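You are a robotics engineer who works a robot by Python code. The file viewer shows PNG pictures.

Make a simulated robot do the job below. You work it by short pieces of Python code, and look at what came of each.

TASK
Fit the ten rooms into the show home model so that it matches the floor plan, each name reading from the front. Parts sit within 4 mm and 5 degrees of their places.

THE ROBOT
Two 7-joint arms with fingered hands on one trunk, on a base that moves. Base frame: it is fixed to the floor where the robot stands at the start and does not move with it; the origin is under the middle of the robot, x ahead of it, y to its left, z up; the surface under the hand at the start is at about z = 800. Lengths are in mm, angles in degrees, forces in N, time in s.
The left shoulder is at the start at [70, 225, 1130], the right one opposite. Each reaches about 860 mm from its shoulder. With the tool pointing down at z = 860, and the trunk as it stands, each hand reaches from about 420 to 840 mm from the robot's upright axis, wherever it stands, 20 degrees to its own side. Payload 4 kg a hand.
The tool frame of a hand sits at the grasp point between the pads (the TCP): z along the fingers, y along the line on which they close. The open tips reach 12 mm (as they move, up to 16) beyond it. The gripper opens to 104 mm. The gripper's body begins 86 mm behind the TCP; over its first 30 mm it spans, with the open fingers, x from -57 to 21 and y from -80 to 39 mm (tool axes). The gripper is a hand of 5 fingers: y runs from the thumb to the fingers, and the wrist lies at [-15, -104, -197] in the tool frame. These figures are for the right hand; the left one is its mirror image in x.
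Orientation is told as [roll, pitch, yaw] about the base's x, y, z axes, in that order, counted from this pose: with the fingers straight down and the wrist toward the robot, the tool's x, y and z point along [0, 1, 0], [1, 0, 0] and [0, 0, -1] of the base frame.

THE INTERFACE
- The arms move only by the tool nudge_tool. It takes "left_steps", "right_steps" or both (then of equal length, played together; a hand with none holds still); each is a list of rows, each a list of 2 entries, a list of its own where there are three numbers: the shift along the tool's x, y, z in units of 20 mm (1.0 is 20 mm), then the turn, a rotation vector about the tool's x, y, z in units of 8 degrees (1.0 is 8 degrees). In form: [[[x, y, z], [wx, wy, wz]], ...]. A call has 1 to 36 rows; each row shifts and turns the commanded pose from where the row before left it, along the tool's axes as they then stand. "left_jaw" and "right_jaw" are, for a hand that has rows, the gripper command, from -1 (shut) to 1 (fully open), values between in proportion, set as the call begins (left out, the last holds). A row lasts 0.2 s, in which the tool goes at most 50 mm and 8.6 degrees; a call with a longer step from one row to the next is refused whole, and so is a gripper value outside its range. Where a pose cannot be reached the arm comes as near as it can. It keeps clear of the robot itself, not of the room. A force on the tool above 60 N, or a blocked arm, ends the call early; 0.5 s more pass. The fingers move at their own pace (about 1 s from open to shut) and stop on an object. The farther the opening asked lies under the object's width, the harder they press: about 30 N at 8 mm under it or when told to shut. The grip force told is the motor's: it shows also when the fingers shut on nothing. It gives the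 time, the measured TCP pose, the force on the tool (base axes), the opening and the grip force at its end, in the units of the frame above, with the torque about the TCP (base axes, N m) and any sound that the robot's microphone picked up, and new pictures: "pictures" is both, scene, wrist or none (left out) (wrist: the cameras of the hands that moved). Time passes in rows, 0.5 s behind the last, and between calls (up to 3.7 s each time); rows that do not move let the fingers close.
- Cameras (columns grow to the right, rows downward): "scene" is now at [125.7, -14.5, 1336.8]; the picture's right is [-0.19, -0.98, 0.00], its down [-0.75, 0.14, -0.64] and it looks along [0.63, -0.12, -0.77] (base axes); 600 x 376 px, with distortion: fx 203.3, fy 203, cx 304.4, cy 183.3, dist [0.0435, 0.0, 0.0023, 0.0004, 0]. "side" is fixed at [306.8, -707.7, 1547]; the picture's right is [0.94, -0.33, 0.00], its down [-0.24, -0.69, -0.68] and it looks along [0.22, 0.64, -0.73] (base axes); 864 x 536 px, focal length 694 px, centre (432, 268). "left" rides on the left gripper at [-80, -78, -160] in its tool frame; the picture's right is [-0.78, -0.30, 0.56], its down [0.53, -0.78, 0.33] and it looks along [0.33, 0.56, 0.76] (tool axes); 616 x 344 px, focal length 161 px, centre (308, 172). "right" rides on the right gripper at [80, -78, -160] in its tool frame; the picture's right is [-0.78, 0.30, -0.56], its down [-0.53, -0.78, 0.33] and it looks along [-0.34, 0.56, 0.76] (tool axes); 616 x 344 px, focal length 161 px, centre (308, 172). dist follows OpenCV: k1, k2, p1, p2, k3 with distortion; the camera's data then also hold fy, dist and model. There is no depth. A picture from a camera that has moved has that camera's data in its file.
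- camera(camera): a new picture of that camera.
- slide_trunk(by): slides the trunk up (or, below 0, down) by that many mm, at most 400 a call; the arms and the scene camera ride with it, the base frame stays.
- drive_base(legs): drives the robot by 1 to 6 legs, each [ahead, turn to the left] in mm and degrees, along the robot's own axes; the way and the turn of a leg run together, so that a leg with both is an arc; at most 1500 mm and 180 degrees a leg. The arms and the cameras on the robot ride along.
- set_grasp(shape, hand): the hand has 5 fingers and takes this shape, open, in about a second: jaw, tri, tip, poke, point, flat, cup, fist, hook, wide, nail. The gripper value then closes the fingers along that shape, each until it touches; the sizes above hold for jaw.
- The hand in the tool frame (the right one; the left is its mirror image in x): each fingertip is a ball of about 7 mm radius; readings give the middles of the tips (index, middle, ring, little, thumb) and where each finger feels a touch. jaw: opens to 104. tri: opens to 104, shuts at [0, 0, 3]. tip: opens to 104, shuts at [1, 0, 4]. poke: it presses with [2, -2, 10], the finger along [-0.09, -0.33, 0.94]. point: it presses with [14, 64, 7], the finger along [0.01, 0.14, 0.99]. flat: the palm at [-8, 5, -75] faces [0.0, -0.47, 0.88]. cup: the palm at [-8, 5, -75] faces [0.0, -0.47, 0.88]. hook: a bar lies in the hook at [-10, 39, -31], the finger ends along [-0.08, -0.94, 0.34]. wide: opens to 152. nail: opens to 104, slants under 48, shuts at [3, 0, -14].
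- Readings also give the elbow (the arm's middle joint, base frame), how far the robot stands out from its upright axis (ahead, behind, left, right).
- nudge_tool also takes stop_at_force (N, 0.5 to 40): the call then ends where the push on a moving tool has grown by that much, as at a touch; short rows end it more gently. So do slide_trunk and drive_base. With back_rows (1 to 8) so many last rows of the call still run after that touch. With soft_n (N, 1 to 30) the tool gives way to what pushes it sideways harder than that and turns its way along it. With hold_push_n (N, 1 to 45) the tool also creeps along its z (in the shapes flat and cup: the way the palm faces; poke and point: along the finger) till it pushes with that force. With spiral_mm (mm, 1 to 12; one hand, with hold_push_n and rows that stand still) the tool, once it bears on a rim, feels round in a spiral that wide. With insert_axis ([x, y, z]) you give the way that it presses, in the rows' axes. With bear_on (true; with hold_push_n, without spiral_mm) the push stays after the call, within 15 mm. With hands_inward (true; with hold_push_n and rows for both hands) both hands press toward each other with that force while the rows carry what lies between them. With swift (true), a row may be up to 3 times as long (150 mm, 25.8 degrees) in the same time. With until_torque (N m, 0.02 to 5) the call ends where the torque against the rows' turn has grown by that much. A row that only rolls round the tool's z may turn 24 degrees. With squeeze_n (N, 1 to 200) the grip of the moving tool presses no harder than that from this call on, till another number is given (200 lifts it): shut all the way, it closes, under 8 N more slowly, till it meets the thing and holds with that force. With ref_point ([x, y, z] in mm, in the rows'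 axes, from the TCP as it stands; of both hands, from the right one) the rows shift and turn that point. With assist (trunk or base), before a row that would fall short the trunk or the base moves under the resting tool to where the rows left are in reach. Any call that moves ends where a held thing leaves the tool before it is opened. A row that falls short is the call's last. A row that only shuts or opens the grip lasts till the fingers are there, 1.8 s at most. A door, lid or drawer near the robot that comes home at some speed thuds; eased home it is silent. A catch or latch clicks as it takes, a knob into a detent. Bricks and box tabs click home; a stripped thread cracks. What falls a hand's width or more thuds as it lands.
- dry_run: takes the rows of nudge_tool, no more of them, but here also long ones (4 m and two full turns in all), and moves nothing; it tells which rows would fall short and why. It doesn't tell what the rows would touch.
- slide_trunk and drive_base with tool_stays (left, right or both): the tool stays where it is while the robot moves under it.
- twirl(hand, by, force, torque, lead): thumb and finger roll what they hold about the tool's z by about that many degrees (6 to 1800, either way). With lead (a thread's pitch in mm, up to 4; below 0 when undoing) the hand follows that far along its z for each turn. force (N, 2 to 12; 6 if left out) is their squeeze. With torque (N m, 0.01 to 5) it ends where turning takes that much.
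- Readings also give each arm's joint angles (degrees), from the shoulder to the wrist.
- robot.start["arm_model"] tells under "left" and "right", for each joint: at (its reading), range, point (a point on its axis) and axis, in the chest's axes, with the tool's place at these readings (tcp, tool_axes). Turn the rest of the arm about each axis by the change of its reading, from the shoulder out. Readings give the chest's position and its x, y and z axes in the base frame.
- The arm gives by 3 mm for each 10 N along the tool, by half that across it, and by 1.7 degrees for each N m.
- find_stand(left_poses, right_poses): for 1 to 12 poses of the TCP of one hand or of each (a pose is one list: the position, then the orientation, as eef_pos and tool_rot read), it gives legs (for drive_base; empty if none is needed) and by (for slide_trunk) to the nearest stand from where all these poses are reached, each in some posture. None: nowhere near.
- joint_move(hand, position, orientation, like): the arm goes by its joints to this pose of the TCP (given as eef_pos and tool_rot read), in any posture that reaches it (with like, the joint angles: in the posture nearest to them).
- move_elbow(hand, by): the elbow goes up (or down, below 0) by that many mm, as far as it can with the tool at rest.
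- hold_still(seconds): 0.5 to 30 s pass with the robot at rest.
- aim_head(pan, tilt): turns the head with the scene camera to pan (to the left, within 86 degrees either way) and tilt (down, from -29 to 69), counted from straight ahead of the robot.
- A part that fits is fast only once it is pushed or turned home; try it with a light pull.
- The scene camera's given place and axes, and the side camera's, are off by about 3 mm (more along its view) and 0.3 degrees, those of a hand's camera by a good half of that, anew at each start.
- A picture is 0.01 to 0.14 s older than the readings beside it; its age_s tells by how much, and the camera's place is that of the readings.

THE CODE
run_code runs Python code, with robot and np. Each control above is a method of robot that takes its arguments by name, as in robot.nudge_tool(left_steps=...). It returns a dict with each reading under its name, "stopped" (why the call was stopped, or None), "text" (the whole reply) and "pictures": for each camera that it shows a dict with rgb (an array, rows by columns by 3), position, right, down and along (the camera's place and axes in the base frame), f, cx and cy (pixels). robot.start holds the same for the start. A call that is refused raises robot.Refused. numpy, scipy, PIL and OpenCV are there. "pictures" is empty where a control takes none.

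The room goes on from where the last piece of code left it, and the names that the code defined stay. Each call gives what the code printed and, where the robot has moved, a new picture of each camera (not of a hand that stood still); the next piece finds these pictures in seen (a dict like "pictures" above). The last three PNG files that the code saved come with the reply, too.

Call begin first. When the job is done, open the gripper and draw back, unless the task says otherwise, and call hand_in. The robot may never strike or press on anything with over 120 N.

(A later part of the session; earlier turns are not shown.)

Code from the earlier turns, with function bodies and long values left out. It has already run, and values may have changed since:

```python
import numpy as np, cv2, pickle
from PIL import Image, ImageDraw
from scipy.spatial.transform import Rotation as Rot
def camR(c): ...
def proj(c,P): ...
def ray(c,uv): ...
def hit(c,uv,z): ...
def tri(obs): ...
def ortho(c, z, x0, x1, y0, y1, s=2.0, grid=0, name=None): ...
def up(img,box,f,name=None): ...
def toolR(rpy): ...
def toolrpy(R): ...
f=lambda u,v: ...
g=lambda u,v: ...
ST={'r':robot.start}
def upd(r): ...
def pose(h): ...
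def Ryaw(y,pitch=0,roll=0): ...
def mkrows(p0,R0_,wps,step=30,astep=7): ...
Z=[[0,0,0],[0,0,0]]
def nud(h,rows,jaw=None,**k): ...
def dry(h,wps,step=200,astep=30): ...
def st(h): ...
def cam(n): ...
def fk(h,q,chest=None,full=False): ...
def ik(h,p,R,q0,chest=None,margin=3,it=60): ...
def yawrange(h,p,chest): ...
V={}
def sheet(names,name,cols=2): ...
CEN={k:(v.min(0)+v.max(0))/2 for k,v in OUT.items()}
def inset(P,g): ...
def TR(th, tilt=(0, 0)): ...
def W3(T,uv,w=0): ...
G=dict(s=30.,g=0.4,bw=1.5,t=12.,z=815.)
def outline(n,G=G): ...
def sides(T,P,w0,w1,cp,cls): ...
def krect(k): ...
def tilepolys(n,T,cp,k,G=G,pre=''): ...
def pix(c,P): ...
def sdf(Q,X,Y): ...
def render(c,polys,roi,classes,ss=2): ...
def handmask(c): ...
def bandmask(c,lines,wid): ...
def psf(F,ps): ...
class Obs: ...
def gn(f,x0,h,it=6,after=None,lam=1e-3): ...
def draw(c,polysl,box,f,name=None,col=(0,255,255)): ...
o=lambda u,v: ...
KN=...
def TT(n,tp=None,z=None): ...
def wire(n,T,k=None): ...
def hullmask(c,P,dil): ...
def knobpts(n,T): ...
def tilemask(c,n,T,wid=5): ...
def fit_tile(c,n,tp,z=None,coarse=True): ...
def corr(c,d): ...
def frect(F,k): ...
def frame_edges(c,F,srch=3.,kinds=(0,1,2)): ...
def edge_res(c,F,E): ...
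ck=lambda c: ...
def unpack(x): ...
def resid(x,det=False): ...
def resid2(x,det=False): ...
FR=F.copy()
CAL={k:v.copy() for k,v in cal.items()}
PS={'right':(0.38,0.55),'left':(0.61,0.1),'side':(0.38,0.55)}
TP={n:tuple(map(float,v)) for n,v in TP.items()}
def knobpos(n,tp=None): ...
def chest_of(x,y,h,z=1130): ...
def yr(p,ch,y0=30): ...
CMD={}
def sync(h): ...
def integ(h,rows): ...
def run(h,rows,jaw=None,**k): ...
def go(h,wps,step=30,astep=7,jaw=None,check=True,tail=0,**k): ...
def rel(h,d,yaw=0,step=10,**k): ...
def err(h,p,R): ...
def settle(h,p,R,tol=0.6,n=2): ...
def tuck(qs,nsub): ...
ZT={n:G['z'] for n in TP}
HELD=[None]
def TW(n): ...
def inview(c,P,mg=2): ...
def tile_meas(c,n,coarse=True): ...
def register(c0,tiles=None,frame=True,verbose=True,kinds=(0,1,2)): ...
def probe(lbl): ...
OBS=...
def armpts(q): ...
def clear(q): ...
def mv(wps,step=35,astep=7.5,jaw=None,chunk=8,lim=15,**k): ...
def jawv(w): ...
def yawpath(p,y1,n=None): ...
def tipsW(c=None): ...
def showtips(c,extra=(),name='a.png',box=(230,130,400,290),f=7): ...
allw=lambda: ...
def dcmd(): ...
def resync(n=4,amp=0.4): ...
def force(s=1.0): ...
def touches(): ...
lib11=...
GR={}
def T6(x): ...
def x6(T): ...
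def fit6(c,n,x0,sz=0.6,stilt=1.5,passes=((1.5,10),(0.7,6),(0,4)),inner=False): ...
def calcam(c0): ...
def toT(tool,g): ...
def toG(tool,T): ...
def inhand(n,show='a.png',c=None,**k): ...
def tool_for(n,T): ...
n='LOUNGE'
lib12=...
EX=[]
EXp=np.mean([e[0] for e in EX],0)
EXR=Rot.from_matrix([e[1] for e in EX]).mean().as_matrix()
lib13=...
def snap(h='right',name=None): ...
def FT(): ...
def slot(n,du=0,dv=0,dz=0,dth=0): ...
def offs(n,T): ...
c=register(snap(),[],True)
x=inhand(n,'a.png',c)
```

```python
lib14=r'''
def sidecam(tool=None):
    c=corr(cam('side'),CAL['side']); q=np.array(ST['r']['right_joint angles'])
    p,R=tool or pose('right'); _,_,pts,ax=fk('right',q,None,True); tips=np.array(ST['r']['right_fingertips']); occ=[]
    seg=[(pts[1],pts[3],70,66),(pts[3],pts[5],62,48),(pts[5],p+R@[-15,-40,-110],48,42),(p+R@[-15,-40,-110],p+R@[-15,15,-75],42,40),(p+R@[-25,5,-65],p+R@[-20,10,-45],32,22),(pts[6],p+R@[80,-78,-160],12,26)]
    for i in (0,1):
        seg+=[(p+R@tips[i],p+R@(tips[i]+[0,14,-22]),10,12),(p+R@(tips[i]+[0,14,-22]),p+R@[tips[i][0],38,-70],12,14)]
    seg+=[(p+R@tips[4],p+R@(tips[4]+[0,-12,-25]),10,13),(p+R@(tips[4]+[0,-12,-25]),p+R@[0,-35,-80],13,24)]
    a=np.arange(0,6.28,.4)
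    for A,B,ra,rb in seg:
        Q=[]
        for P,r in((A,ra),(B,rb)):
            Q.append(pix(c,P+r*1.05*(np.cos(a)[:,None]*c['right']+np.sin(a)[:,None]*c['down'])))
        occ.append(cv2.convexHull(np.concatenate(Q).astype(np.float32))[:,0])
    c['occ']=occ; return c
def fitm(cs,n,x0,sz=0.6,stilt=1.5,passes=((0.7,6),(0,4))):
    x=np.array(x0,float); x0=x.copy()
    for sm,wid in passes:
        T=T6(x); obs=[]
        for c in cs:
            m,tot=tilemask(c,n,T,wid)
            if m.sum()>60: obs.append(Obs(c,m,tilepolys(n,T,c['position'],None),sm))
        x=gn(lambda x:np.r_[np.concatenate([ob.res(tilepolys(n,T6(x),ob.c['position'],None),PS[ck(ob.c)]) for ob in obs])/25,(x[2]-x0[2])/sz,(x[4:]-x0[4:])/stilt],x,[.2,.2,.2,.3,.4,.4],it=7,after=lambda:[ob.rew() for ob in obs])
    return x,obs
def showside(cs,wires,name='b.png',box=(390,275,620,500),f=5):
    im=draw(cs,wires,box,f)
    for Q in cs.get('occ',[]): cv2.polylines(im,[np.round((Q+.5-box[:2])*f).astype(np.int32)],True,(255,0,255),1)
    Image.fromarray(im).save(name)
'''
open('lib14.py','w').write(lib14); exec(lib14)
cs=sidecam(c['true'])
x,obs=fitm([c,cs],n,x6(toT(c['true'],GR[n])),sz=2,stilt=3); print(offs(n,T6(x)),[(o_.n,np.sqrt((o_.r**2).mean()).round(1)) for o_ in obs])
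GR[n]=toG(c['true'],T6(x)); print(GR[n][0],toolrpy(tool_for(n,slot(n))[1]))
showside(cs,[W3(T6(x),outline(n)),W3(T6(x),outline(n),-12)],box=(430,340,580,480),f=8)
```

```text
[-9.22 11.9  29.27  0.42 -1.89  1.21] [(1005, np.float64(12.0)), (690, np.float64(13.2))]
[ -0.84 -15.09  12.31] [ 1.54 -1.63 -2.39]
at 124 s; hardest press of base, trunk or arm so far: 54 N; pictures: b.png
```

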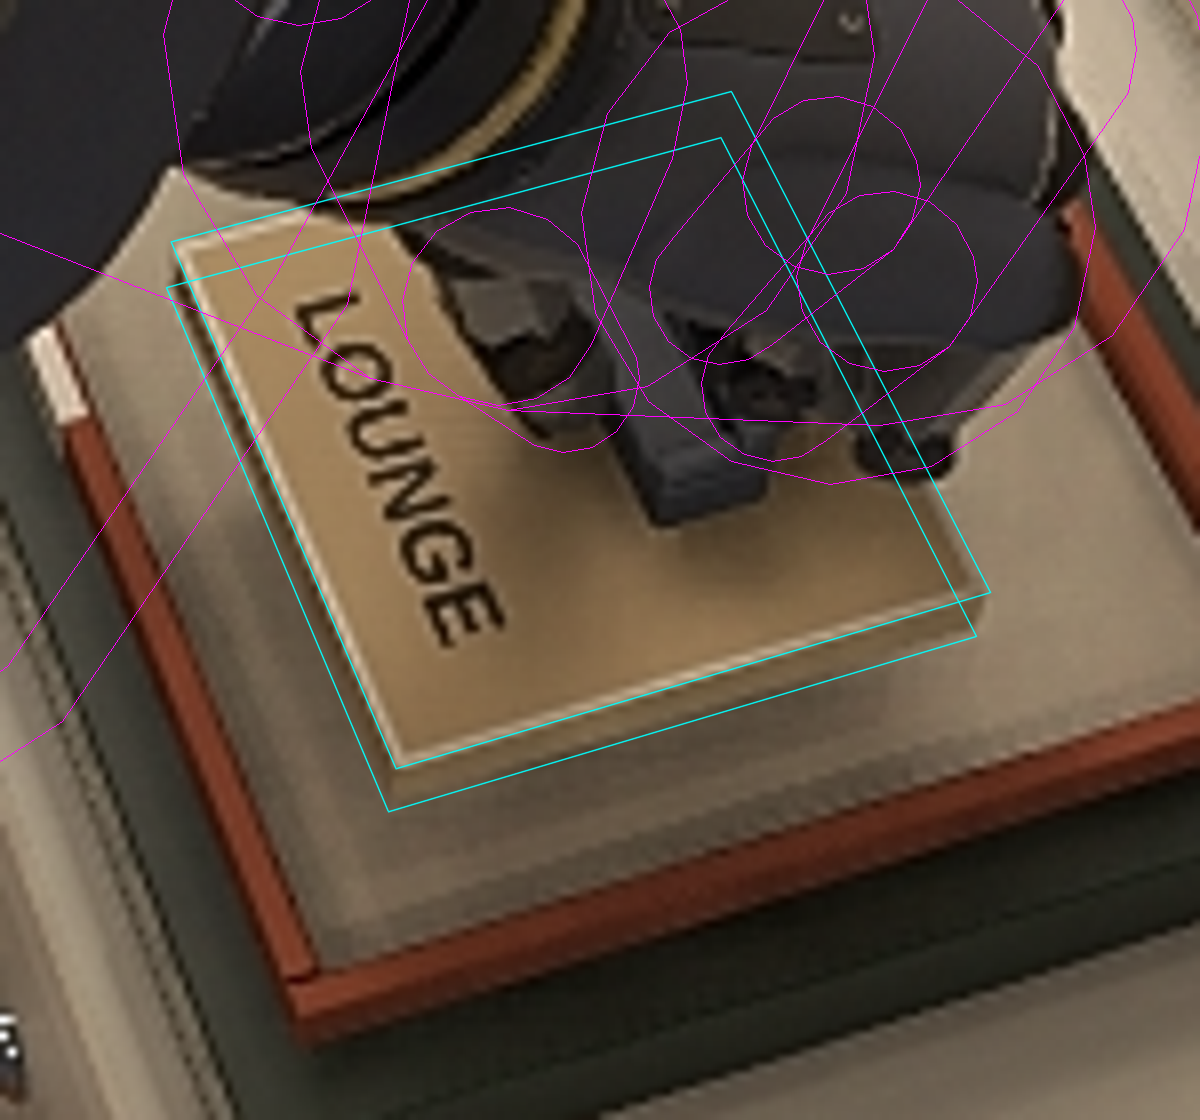

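```python
r=mv([tool_for(n,slot(n,-7,7,12))],step=10); print(resync(2))
r=go('right',[tool_for(n,slot(n,-7,7,5))],step=4,check=False,stop_at_force=3); st('right'); print(force())
def look(n,sz=1.5,stilt=2,side=True,tiles=()):
    c=register(snap(),list(tiles),True,verbose=False); cs=sidecam(c['true'])
    x,obs=fitm([c,cs] if side else [c],n,x6(toT(c['true'],GR[n])),sz=sz,stilt=stilt); g=toG(c['true'],T6(x))
    print(n,'offs',offs(n,T6(x)),[(o_.n,float(np.sqrt((o_.r**2).mean()).round(1))) for o_ in obs],'slip',g[0]-GR[n][0],'true-cmd',c['true'][0]-CMD['right'][0]); GR[n]=g
    LK.update(c=c,cs=cs,x=x); return x
LK={}
look(n)
r=go('right',[tool_for(n,slot(n,-7,7,-5))],step=1.5,check=False,stop_at_force=2.5); st('right'); print(force())
x=look(n); showside(LK['cs'],[W3(T6(x),outline(n))],box=(430,340,580,480),f=8); showtips(LK['c'],[W3(T6(x),outline(n))],box=(220,130,390,290))
```

```text
[ 2.34 -1.27 -0.29]
right pos [536.1, -321.5, 853.5] rot [1.6, -1.8, -2.4] F [-0.2, 0.1, -1.2] w 10.3 gf 10.1 q [21.3, 94.8, -80.9, 125.1, -10.2, -42.0, 116.1] elb [332.9, -510.9, 1287.7]
[ 0.03  0.03 -0.77]
LOUNGE offs [-8.58  6.96  5.11  0.57  0.83 -0.18] [(982, 17.3), (569, 14.1)] slip [-0.4  -0.04  0.2 ] true-cmd [-0.    1.96  0.36]
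STOPPED: stopped in row 7 (right hand): the force on the tool changed by as much as was asked; the commanded pose now lies on the row's line, as far along as the tool got
right pos [534.1, -320.1, 847.7] rot [1.8, -0.9, -2.8] F [0.0, -0.8, 0.1] w 10.0 gf 10.1 q [21.1, 93.9, -80.9, 123.9, -9.4, -41.4, 115.8] elb [338.2, -508.6, 1283.8]
[-0.22  0.07  0.61]
LOUNGE offs [-7.69  5.7  -1.72  0.34  0.01  0.16] [(966, 16.2), (556, 16.3)] slip [-0.08 -0.05 -0.14] true-cmd [ 0.48 -0.57 -0.31]
at 130 s; hardest press of base, trunk or arm so far: 54 N; pictures: scene, right, side, b.png, a.png
```

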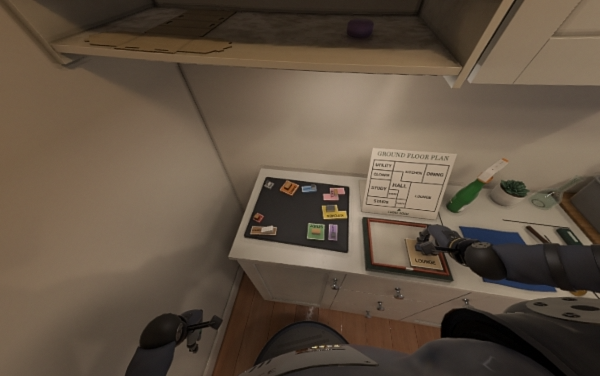

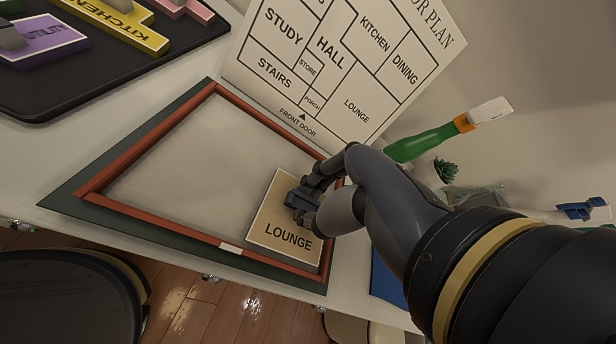

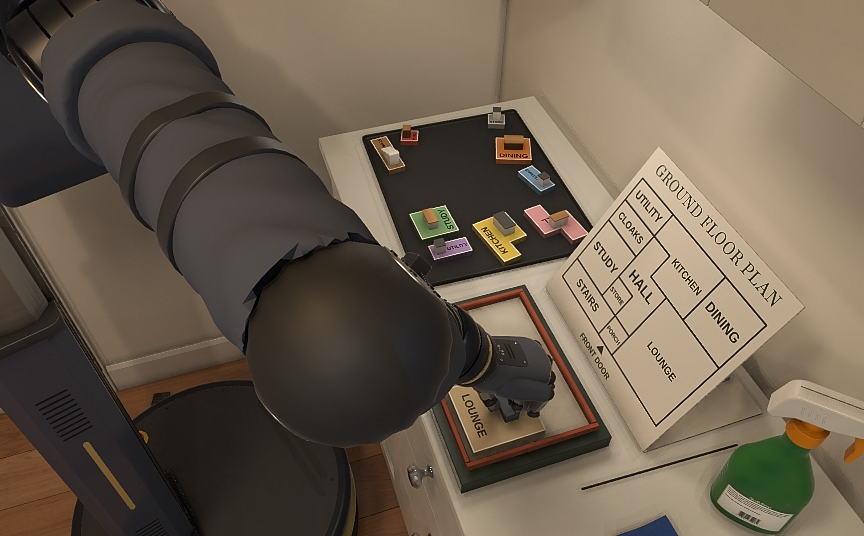

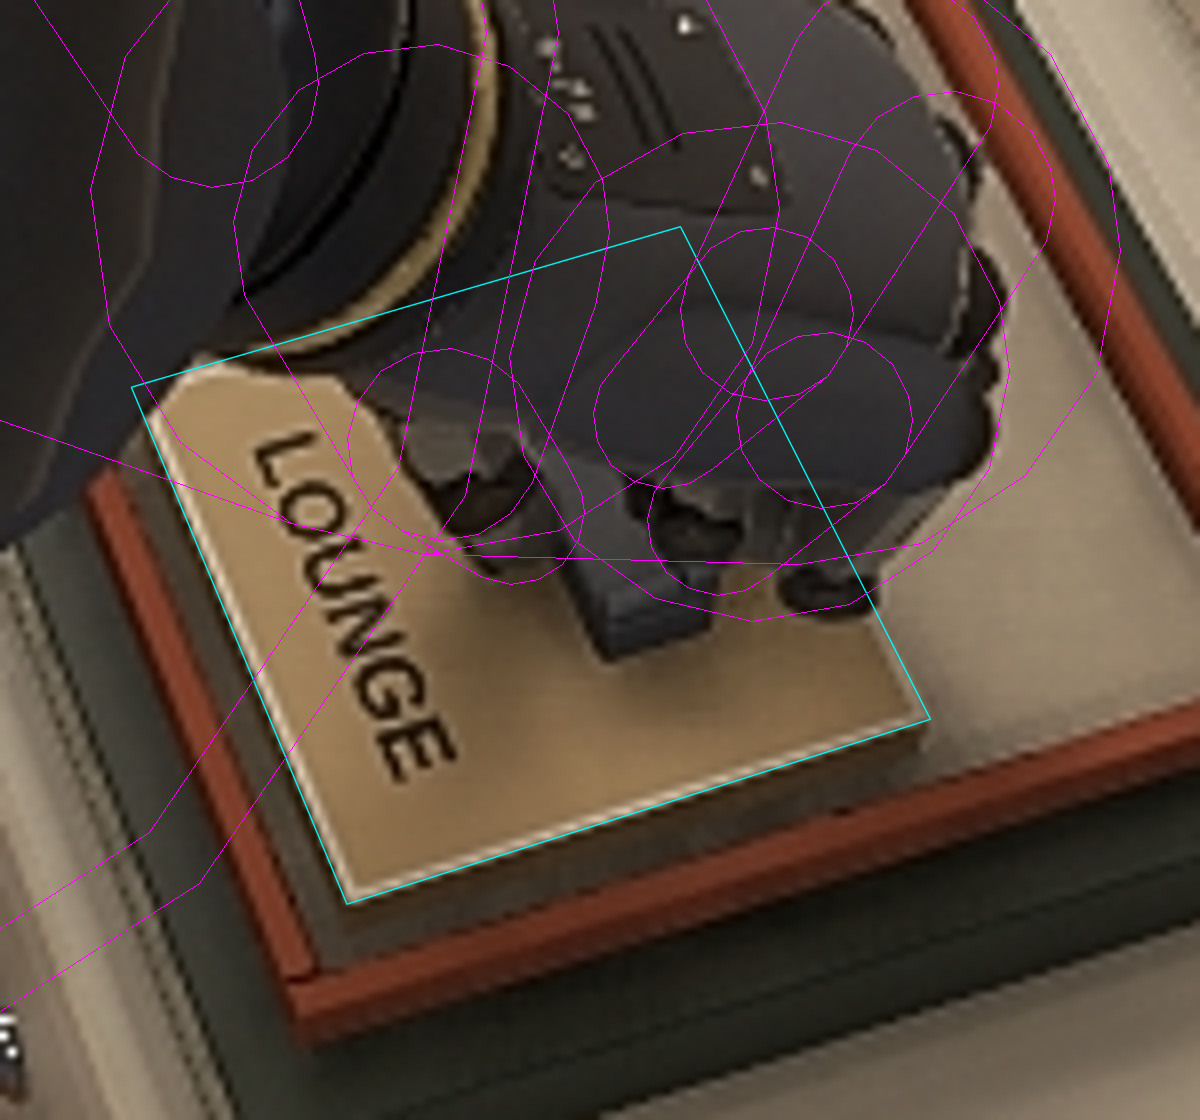

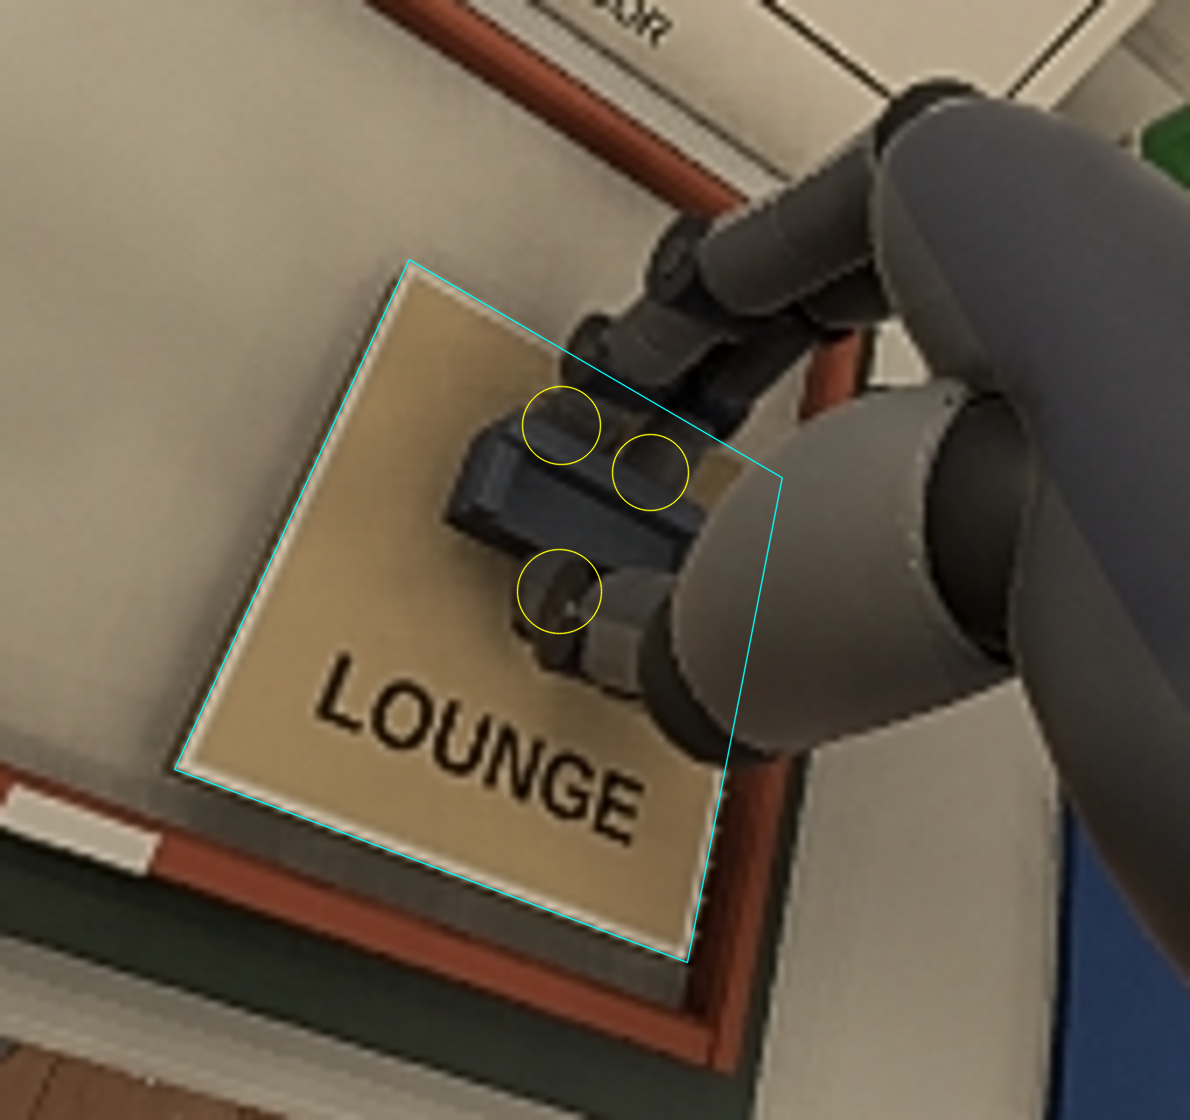

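```python
G['t']=10.2
def fv_(d): return FT()[1]@np.array(d,float)
def ff(s=0.6): return FT()[1].T@force(s)
def step(d,yaw=0,step=1.0,saf=3.0,**k):
    r=rel('right',fv_(d),yaw,step=step,stop_at_force=saf,**k); f=ff(); print('  step',d,'F(u,v,w)',f,'w',ST['r']['right_grip_width']); return r,f
step((6,-4,0.8),step=2); look(n)
step((3,-3,0),step=0.7); look(n)
```

```text
step (6, -4, 0.8) F(u,v,w) [-0.24  0.21 -0.7 ] w 9.7
LOUNGE offs [-2.39  2.95  0.7  -0.36 -0.13  0.26] [(977, 21.9), (619, 12.9)] slip [ 0.51 -0.03  0.15] true-cmd [ 1.77 -0.39 -0.38]
  step (3, -3, 0) F(u,v,w) [ 0.15  0.05 -0.65] w 9.7
LOUNGE offs [-0.13 -0.23  0.73 -0.32 -0.1   0.25] [(996, 17.3), (628, 14.8)] slip [-0.01  0.06  0.09] true-cmd [ 1.52  0.36 -0.24]
at 134 s; hardest press of base, trunk or arm so far: 54 N; pictures: scene, right, side
```

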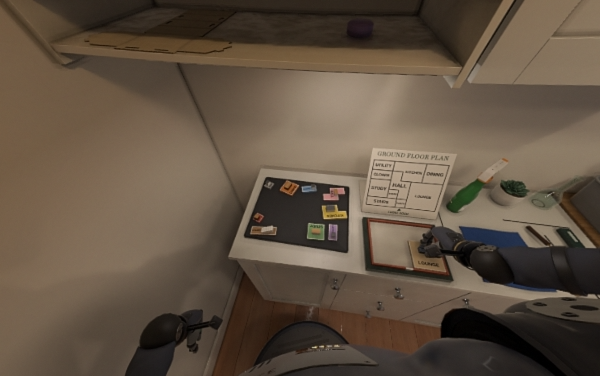

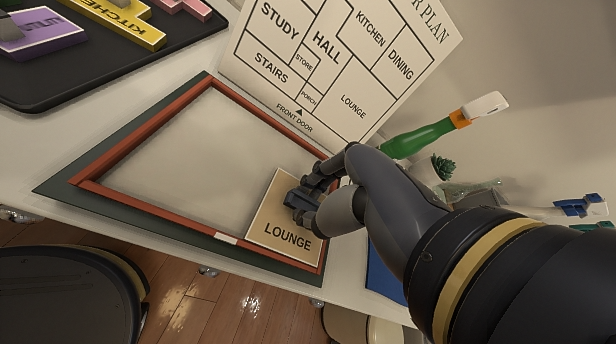

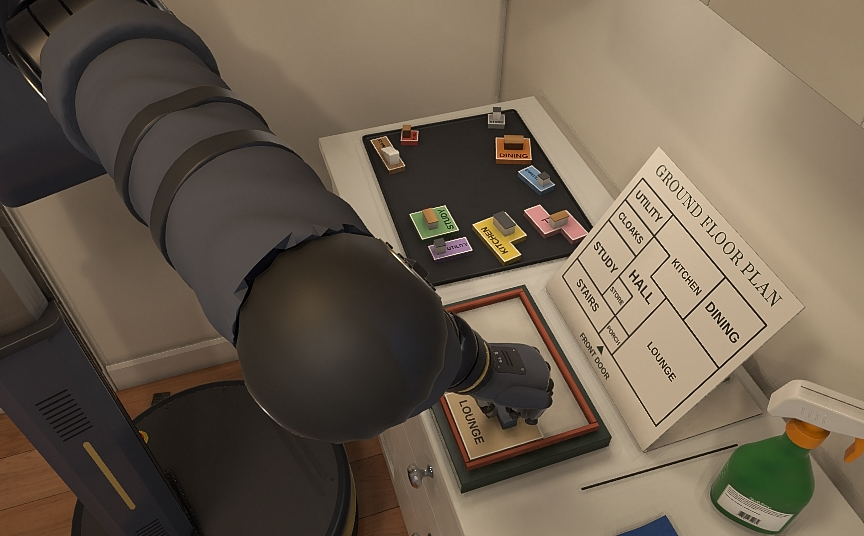

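```python
step((1.2,-1.2,-0.5),yaw=0.3,step=0.6); look(n)
step((1.0,-1.0,-0.3),step=0.6); look(n)
```

```text
step (1.2, -1.2, -0.5) F(u,v,w) [-2.16  1.42 -0.22] w 9.6
LOUNGE offs [ 0.4  -0.48  1.46  0.09  0.14  0.86] [(976, 18.4), (623, 13.4)] slip [0.26 0.34 0.05] true-cmd [2.12 0.76 1.03]
  step (1.0, -1.0, -0.3) F(u,v,w) [-2.98  3.26  0.98] w 9.6
LOUNGE offs [ 0.4  -0.5   0.8   0.09 -0.33  0.56] [(975, 14.6), (607, 14.2)] slip [ 0.1   0.48 -0.22] true-cmd [2.61 1.67 0.45]
at 137 s; hardest press of base, trunk or arm so far: 54 N; pictures: scene, side
```

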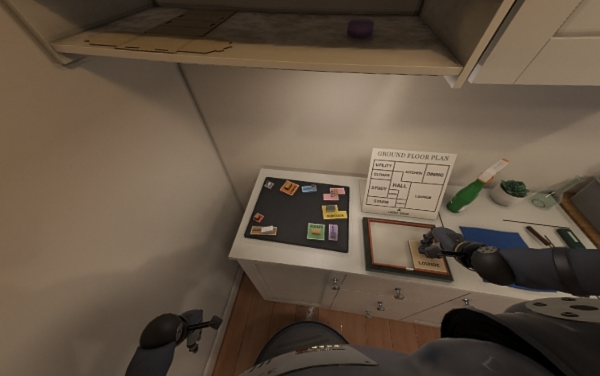

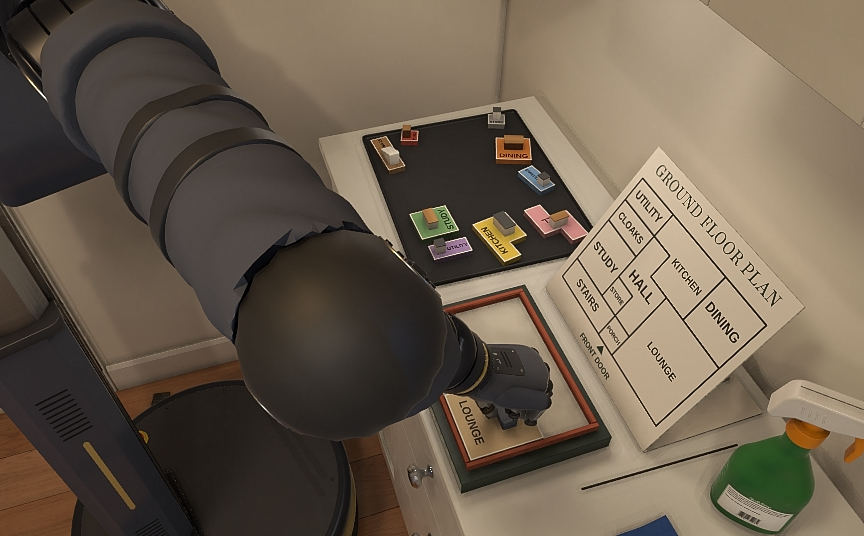

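```python
lib15=r'''
PLACED=[]
def release(n,w,up_=45):
    T=toT(pose('right'),GR[n])
    r=run('right',[Z]*4,jaw=jawv(w)); print('released',r['right_grip_width'],touches(),force(0.5))
    r=rel('right',(0,0,16),step=4); r=rel('right',(0,0,up_-16),step=15); HELD[0]=None
    return T
def rest(n,T,z,tiles=(),frame=True):
    x=x6(T); TP[n]=(x[0],x[1],x[3]); ZT[n]=z
    c=register(snap(),[t for t in tiles if t!=n],frame,verbose=False); cs=sidecam(c['true'])
    x,obs=fitm([c,cs],n,[x[0],x[1],z,x[3],0,0],sz=1,stilt=1,passes=((1.2,8),(0.6,6),(0,4)))
    print(n,'rests at',x,'offs',offs(n,T6(x)),[(o_.n,float(np.sqrt((o_.r**2).mean()).round(1))) for o_ in obs])
    TP[n]=(float(x[0]),float(x[1]),float(x[3])); LK.update(c=c,cs=cs,x=x); return x
def frameview(c,name,z=None,s=5):
    z=FT()[0][2] if z is None else z
    H,W=int(190*s),int(250*s); U,Vv=np.meshgrid((np.arange(W)+.5)/s-125,95-(np.arange(H)+.5)/s)
    P=FT()[0]+np.stack([U,Vv,U*0+z-FT()[0][2]],-1)@FT()[1].T; uv=pix(c,P).astype(np.float32)
    im=cv2.remap(c['rgb'],uv[...,0],uv[...,1],cv2.INTER_CUBIC)
    for i in range(8):
        for j in range(6): cv2.circle(im,(int((20+30*i)*s),int((20+30*j)*s)),2,(0,255,255),-1)
    Image.fromarray(im).save(name); return im
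'''
open('lib15.py','w').write(lib15); exec(lib15)
T=release(n,27); PLACED.append(n)
r=mv([((560,-380,900),Ryaw(0))])
x=rest(n,slot(n),FT()[0][2]); frameview(LK['c'],'a.png');
```

```text
released 25.3 [] [ 0.14 -0.21 -0.06]
LOUNGE rests at [ 513.43 -328.87  834.21   -0.8    -0.13    0.17] offs [ 0.38 -0.31 -0.47  0.05 -0.17 -0.13] [(1574, 18.5), (752, 13.7)]
at 143 s; hardest press of base, trunk or arm so far: 54 N; pictures: scene, right, side, a.png
```

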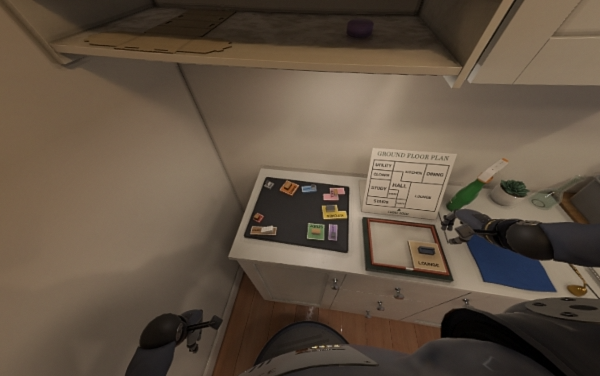

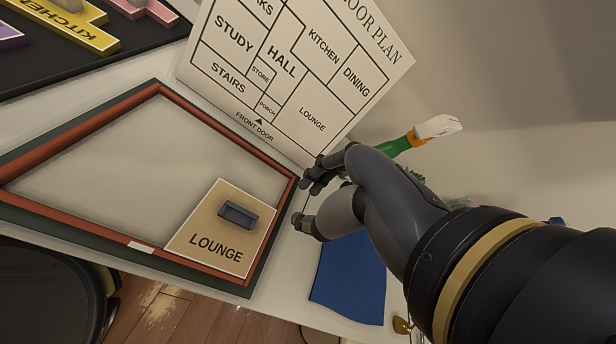

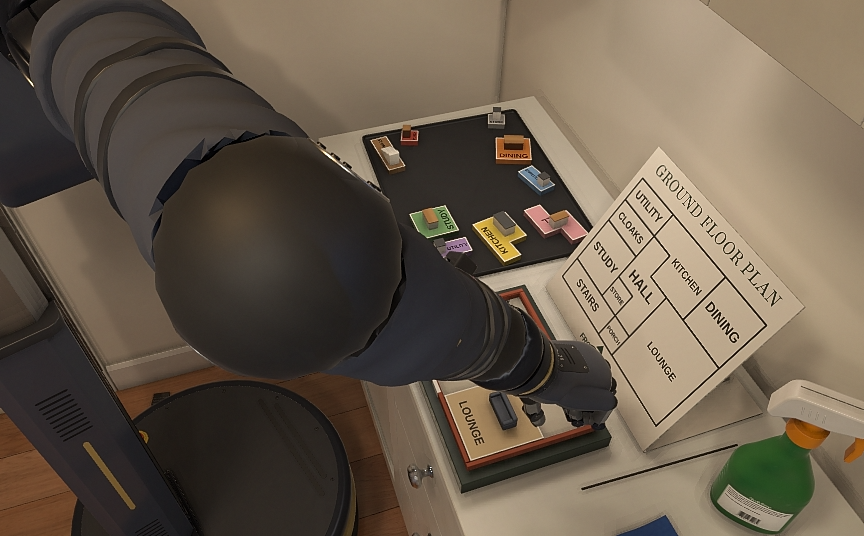

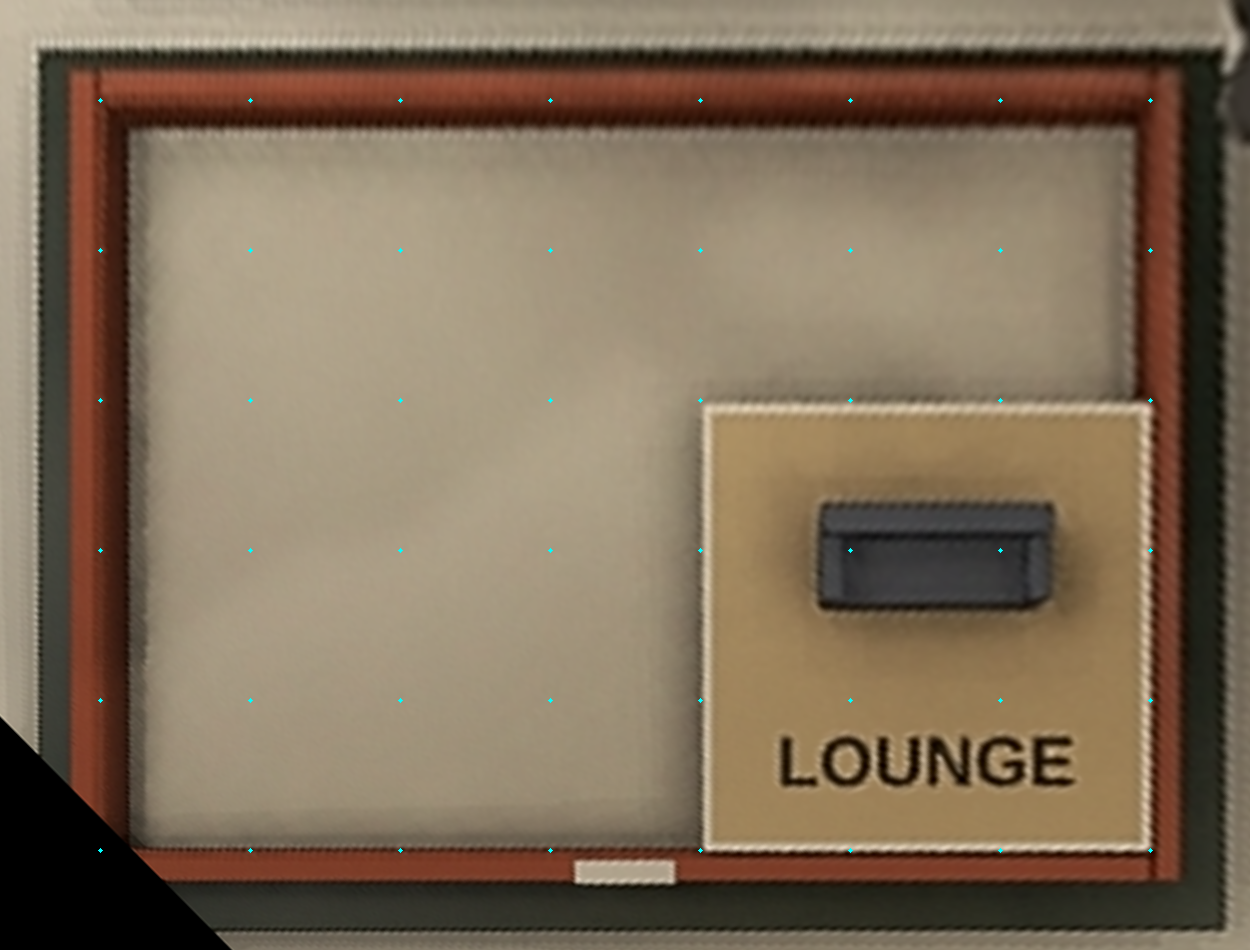

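```python
G['t']=10.0
def save(): pickle.dump(dict(TP=TP,ZT=ZT,KN=KN,FR=FR,CAL=CAL,G=G,PLACED=PLACED,EXp=EXp,EXR=EXR),open('state.pkl','wb'))
save()
def knobW(n): return W3(TW(n),np.array(KN[n][:2]))[0]
r=mv([((560,-200,900),Ryaw(10)),((640,40,900),Ryaw(45))]); st('right')
for m_,y in [('DINING',68),('STORE',67.5),('STORE',-22.5),('CLOAKS',13.6),('CLOAKS',103.6),('HALL',97.5),('HALL',-82.5),('PORCH',68.8),('PORCH',-21.2),('PORCH',158.8),('STAIRS',4),('KITCHEN',9.8),('KITCHEN',189.8),('STUDY',180.6),('UTILITY',89.7)]:
    kp=knobW(m_); print(m_,y,dry('right',yawpath(kp+[0,0,50],y)+[(kp+[0,0,12],None)])['text'].split('\nright fing')[0][:330])
```

```text
right pos [642.0, 39.0, 899.9] rot [-0.3, 0.4, 45.3] F [0.6, -0.6, 0.3] w 25.3 gf 0.1 q [45.7, 42.2, -66.3, 105.9, 37.8, -58.9, 34.2] elb [475.1, -336.6, 1108.4]
DINING 68 every row is in reach
STORE 67.5 right hand would fall short: row 2, 3 (row 2: the arm is stretched; short by 5.0 mm and 0.0 degrees; the last pose is in reach with the trunk moved by -50.0 mm; with assist the robot looks for a place from which the rows are in reach)
STORE -22.5 right hand would fall short: row 3, 4 (row 3: the arm is stretched; short by 22.0 mm and 6.0 degrees; the last pose is in reach with the trunk moved by -200.0 mm; with assist the robot looks for a place from which the rows are in reach)
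CLOAKS 13.6 every row is in reach
CLOAKS 103.6 every row is in reach
HALL 97.5 every row is in reach
HALL -82.5 every row is in reach
PORCH 68.8 every row is in reach
PORCH -21.2 every row is in reach
PORCH 158.8 right hand would fall short: row 4, 5 (row 4: the arm is stretched; short by 12.0 mm and 7.0 degrees; the last pose is in reach with the trunk moved by -150.0 mm; with assist the robot looks for a place from which the rows are in reach)
STAIRS 4 every row is in reach
KITCHEN 9.8 every row is in reach
KITCHEN 189.8 every row is in reach
STUDY 180.6 every row is in reach
UTILITY 89.7 every row is in reach
at 147 s; hardest press of base, trunk or arm so far: 54 N; pictures: scene, right, side
```

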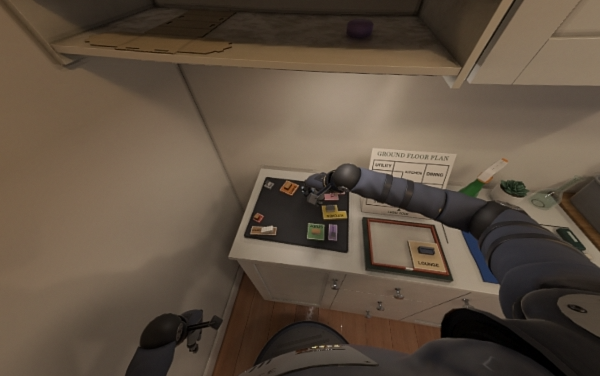

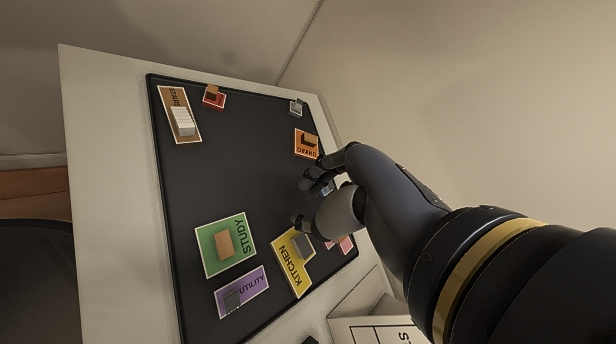

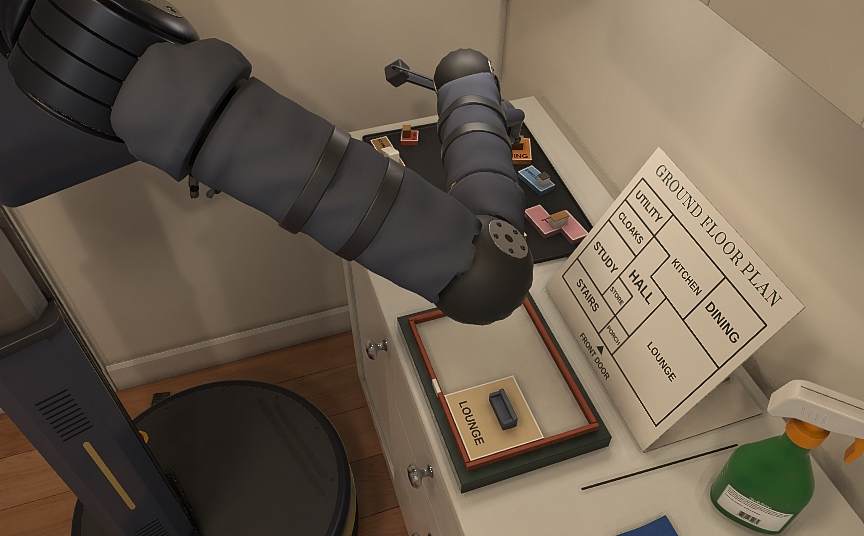

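```python
lib16=r'''
def clear(q):
    L=armpts(q); P=L[:,:3]; r=L[:,3]; o={}
    for k,Q in OBS.items(): o[k]=(np.linalg.norm(P[:,None]-Q[None],axis=2).min(1)-r).min()
    o['cupb']=(np.hypot(np.clip(530-P[:,0],0,None),np.clip(1335-P[:,2],0,None))-r).min()
    o['back']=(868-P[:,0]-r).min(); o['left']=(520-P[:,1]-r).min()
    o['top']=(np.hypot(np.clip(440-P[:14,0],0,None),np.clip(P[:14,2]-850,0,None))-r[:14]).min()
    k=min(o,key=o.get); return round(float(o[k])),k
def onmat(): return [t for t in TP if t not in PLACED and t!=HELD[0]]
PK={}
def hover(n,yaw,w,off=(0,0),h=40,name='a.png'):
    # off: shift of the grip in the tool's x,y
    R=Ryaw(yaw); kp=knobW(n)+R@[off[0],off[1],0]
    p0=CMD['right'][0]; zt=max(p0[2],kp[2]+h+20)
    mv(yawpath([kp[0],kp[1],zt],yaw)+[(kp+[0,0,h],R)],jaw=jawv(w)); print('bias',resync(2))
    go('right',[(kp+[0,0,h-2],R)],check=False)
    c=register(snap(),[t for t in onmat() if t!=n],frame=False)
    x,e,ob=fit_tile(c,n,TP[n],ZT[n]); print(n,'moved by',x-TP[n],'rms',round(e,1),ob.n)
    PK.update(n=n,yaw=yaw,off=off,c=c); showtips(c,wire(n,TW(n)),name,box=(220,130,390,290)); st('right')
    return x-TP[n]
def pick(hz=13,sq=10,lift=28,name='b.png'):
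    n=PK['n']; R=Ryaw(PK['yaw']); kp=knobW(n)+R@[PK['off'][0],PK['off'][1],0]
    r=go('right',[(kp+[0,0,30],R)],step=6,check=False)
    r=go('right',[(kp+[0,0,hz],R)],step=3,check=False,stop_at_force=3); f=force(.6); st('right'); print(f,touches())
    if r['stopped'] and pose('right')[0][2]>kp[2]+hz+2.5: print('touched early'); return False
    if f[2]>1: rel('right',(0,0,1.5))
    r=run('right',[Z]*5,jaw=-1,squeeze_n=sq); print('grip',r['right_grip_width'],r['right_grasp_force'],r['right_fingertips'],touches())
    HELD[0]=n; c=register(snap(),onmat(),frame=False,verbose=False)
    GR[n]=toG(c['true'],TW(n)); x=inhand(n,None,c,sz=0.05,stilt=.1)
    r=rel('right',(0,0,8),step=3); r=rel('right',(0,0,lift-8),step=8); print('weight',force(.8),touches())
    inhand(n,name,sz=0.3,stilt=.5); return True
'''
open('lib16.py','w').write(lib16); exec(lib16)
hover('DINING',TP['DINING'][2],34,off=(0,2))
```

```text
bias [ 2.06  0.47 -2.01]
reg [-0.44 -0.32  0.06 -0.01  0.02  0.02] {'CLOAKS': 0.05, 'STORE': 0.06, 'PORCH': 0.02} edges 0 
   true tcp [757.8  157.8  852.35] [ 0.01  0.02 68.02] minus read [-0.35  0.28 -0.16]
DINING moved by [ 0.09 -0.05 -0.12] rms 7.6 549
right pos [757.1, 158.2, 852.8] rot [-0.1, 0.1, 68.0] F [-0.1, 0.0, 0.2] w 31.1 gf 0.1 q [58.4, 12.4, -66.9, 47.3, 73.3, -45.4, -27.0] elb [521.9, -157.3, 1114.8]
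at 151 s; hardest press of base, trunk or arm so far: 54 N; pictures: scene, right, side, a.png
```

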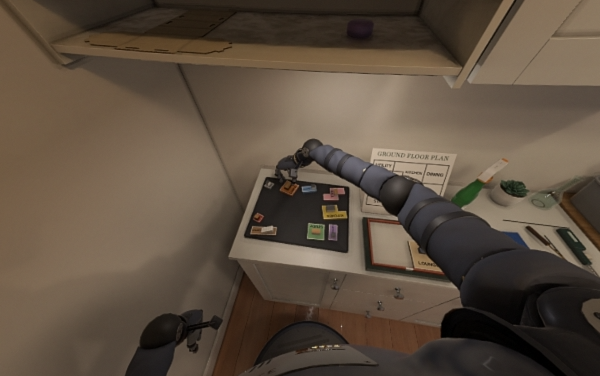

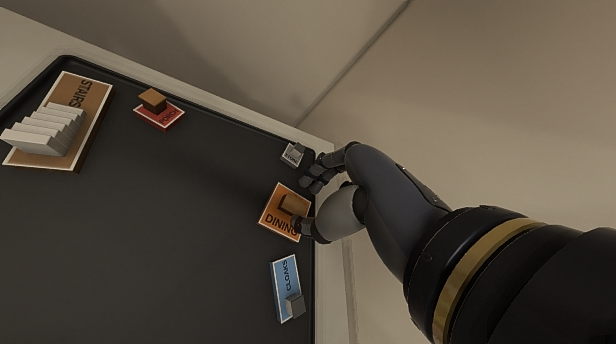

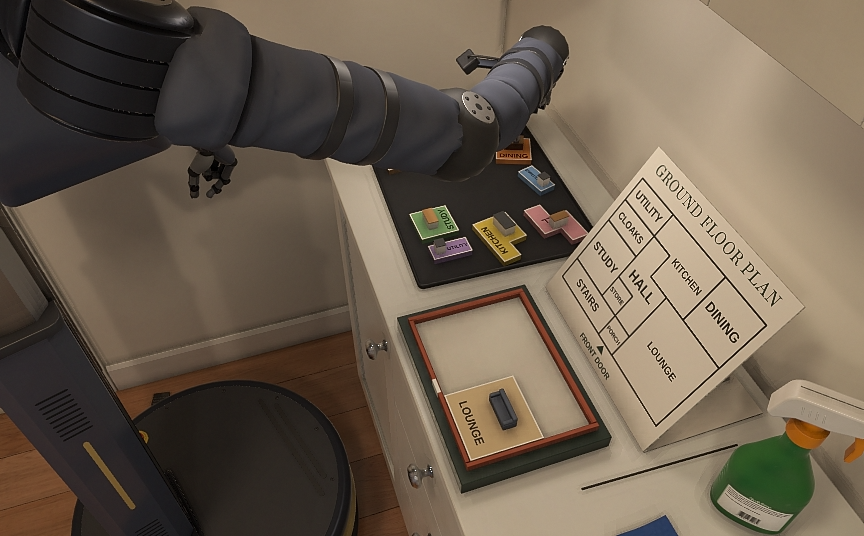

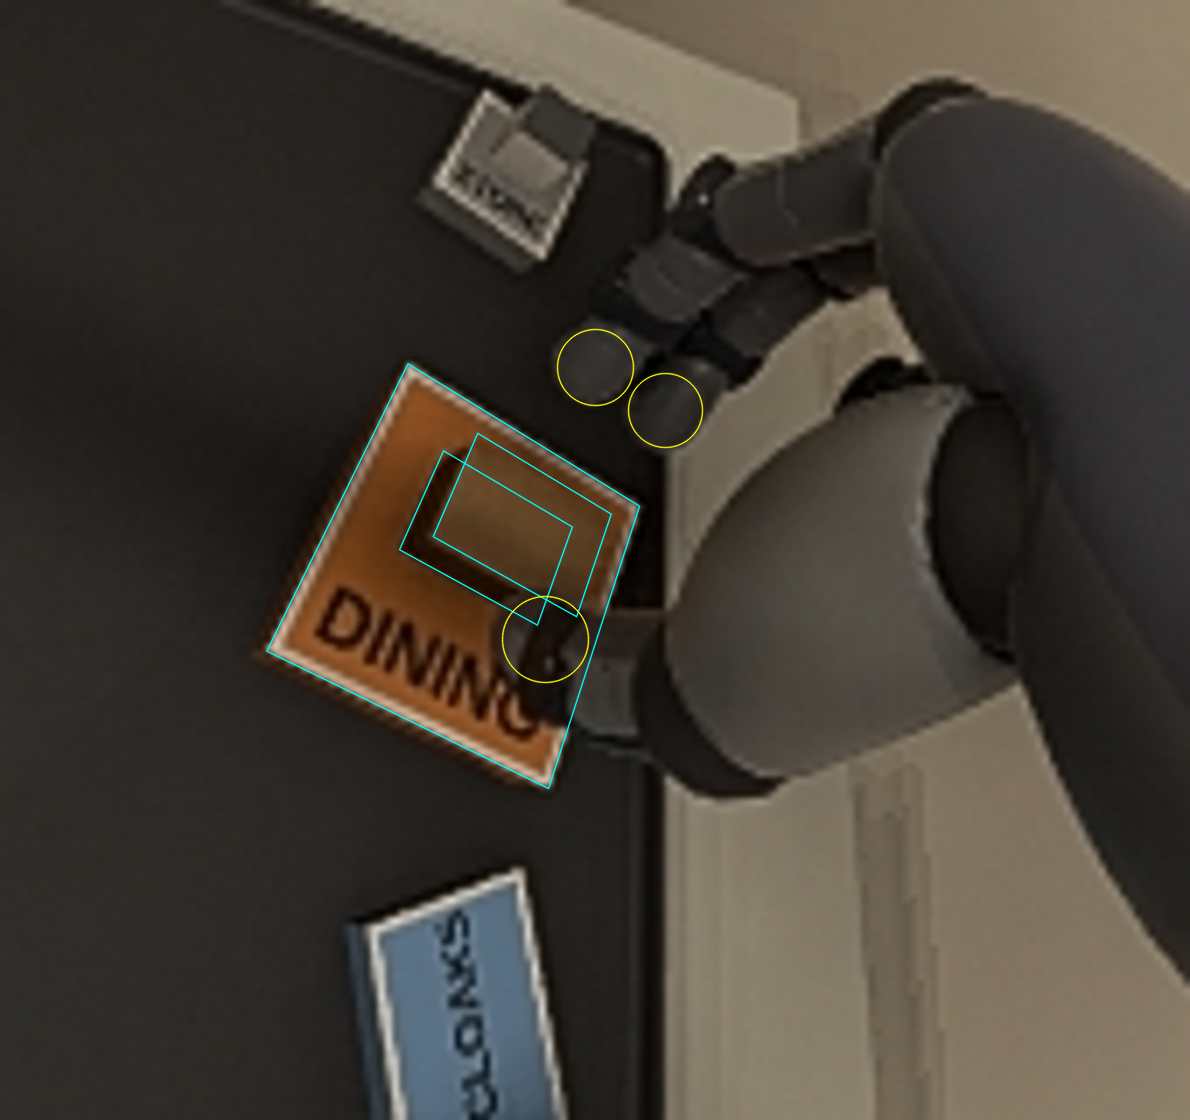

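```python
r=run('right',[Z]*2,jaw=jawv(38)); print(r['right_grip_width'],r['right_fingertips'])
pick(hz=12.5)
```

```text
34.8 [[8.6, 25.5, 3.8], [-8.4, 26.6, 4.2], [-24.8, -6.9, -55.0], [-36.8, -8.9, -61.4], [-0.2, -25.5, 3.6]]
right pos [756.9, 160.0, 826.0] rot [-0.2, 0.1, 68.1] F [-1.0, 0.3, 0.3] w 38.2 gf 0.1 q [56.8, 9.6, -65.9, 41.5, 74.6, -43.2, -32.0] elb [514.0, -149.0, 1107.2]
[0.41 0.16 0.06] []
grip 15.4 9.8 [[8.8, 13.3, 4.2], [-8.9, 15.6, 2.6], [-24.6, -7.2, -61.0], [-35.8, -8.5, -66.9], [-0.6, -16.1, 2.5]] ['right_touch: [[7.6, 9.0, 5.2], [-10.4, 11.0, 3.0], -, -, [-0.4, -10.8, 3.1]]']
inhand DINING change [ 1.71  1.3  -0.02  5.54 -0.09  0.  ] now [755.51 152.24 814.4   73.5   -0.09   0.  ] rms 7.2 in tool [-0.62 -6.66 12.18]
weight [ 0.07  0.06 -0.3 ] ['right_touch: [[7.8, 9.0, 5.1], [-9.3, 10.4, 3.1], -, -, [0.8, -11.3, 2.6]]']
inhand DINING change [-0.55  0.09 -0.17 -2.14 -1.09  0.08] now [753.59 150.45 843.98  71.43  -1.25   0.15] rms 9.7 in tool [-0.08 -6.78 12.36]
at 159 s; hardest press of base, trunk or arm so far: 54 N; pictures: scene, right, side, b.png
```

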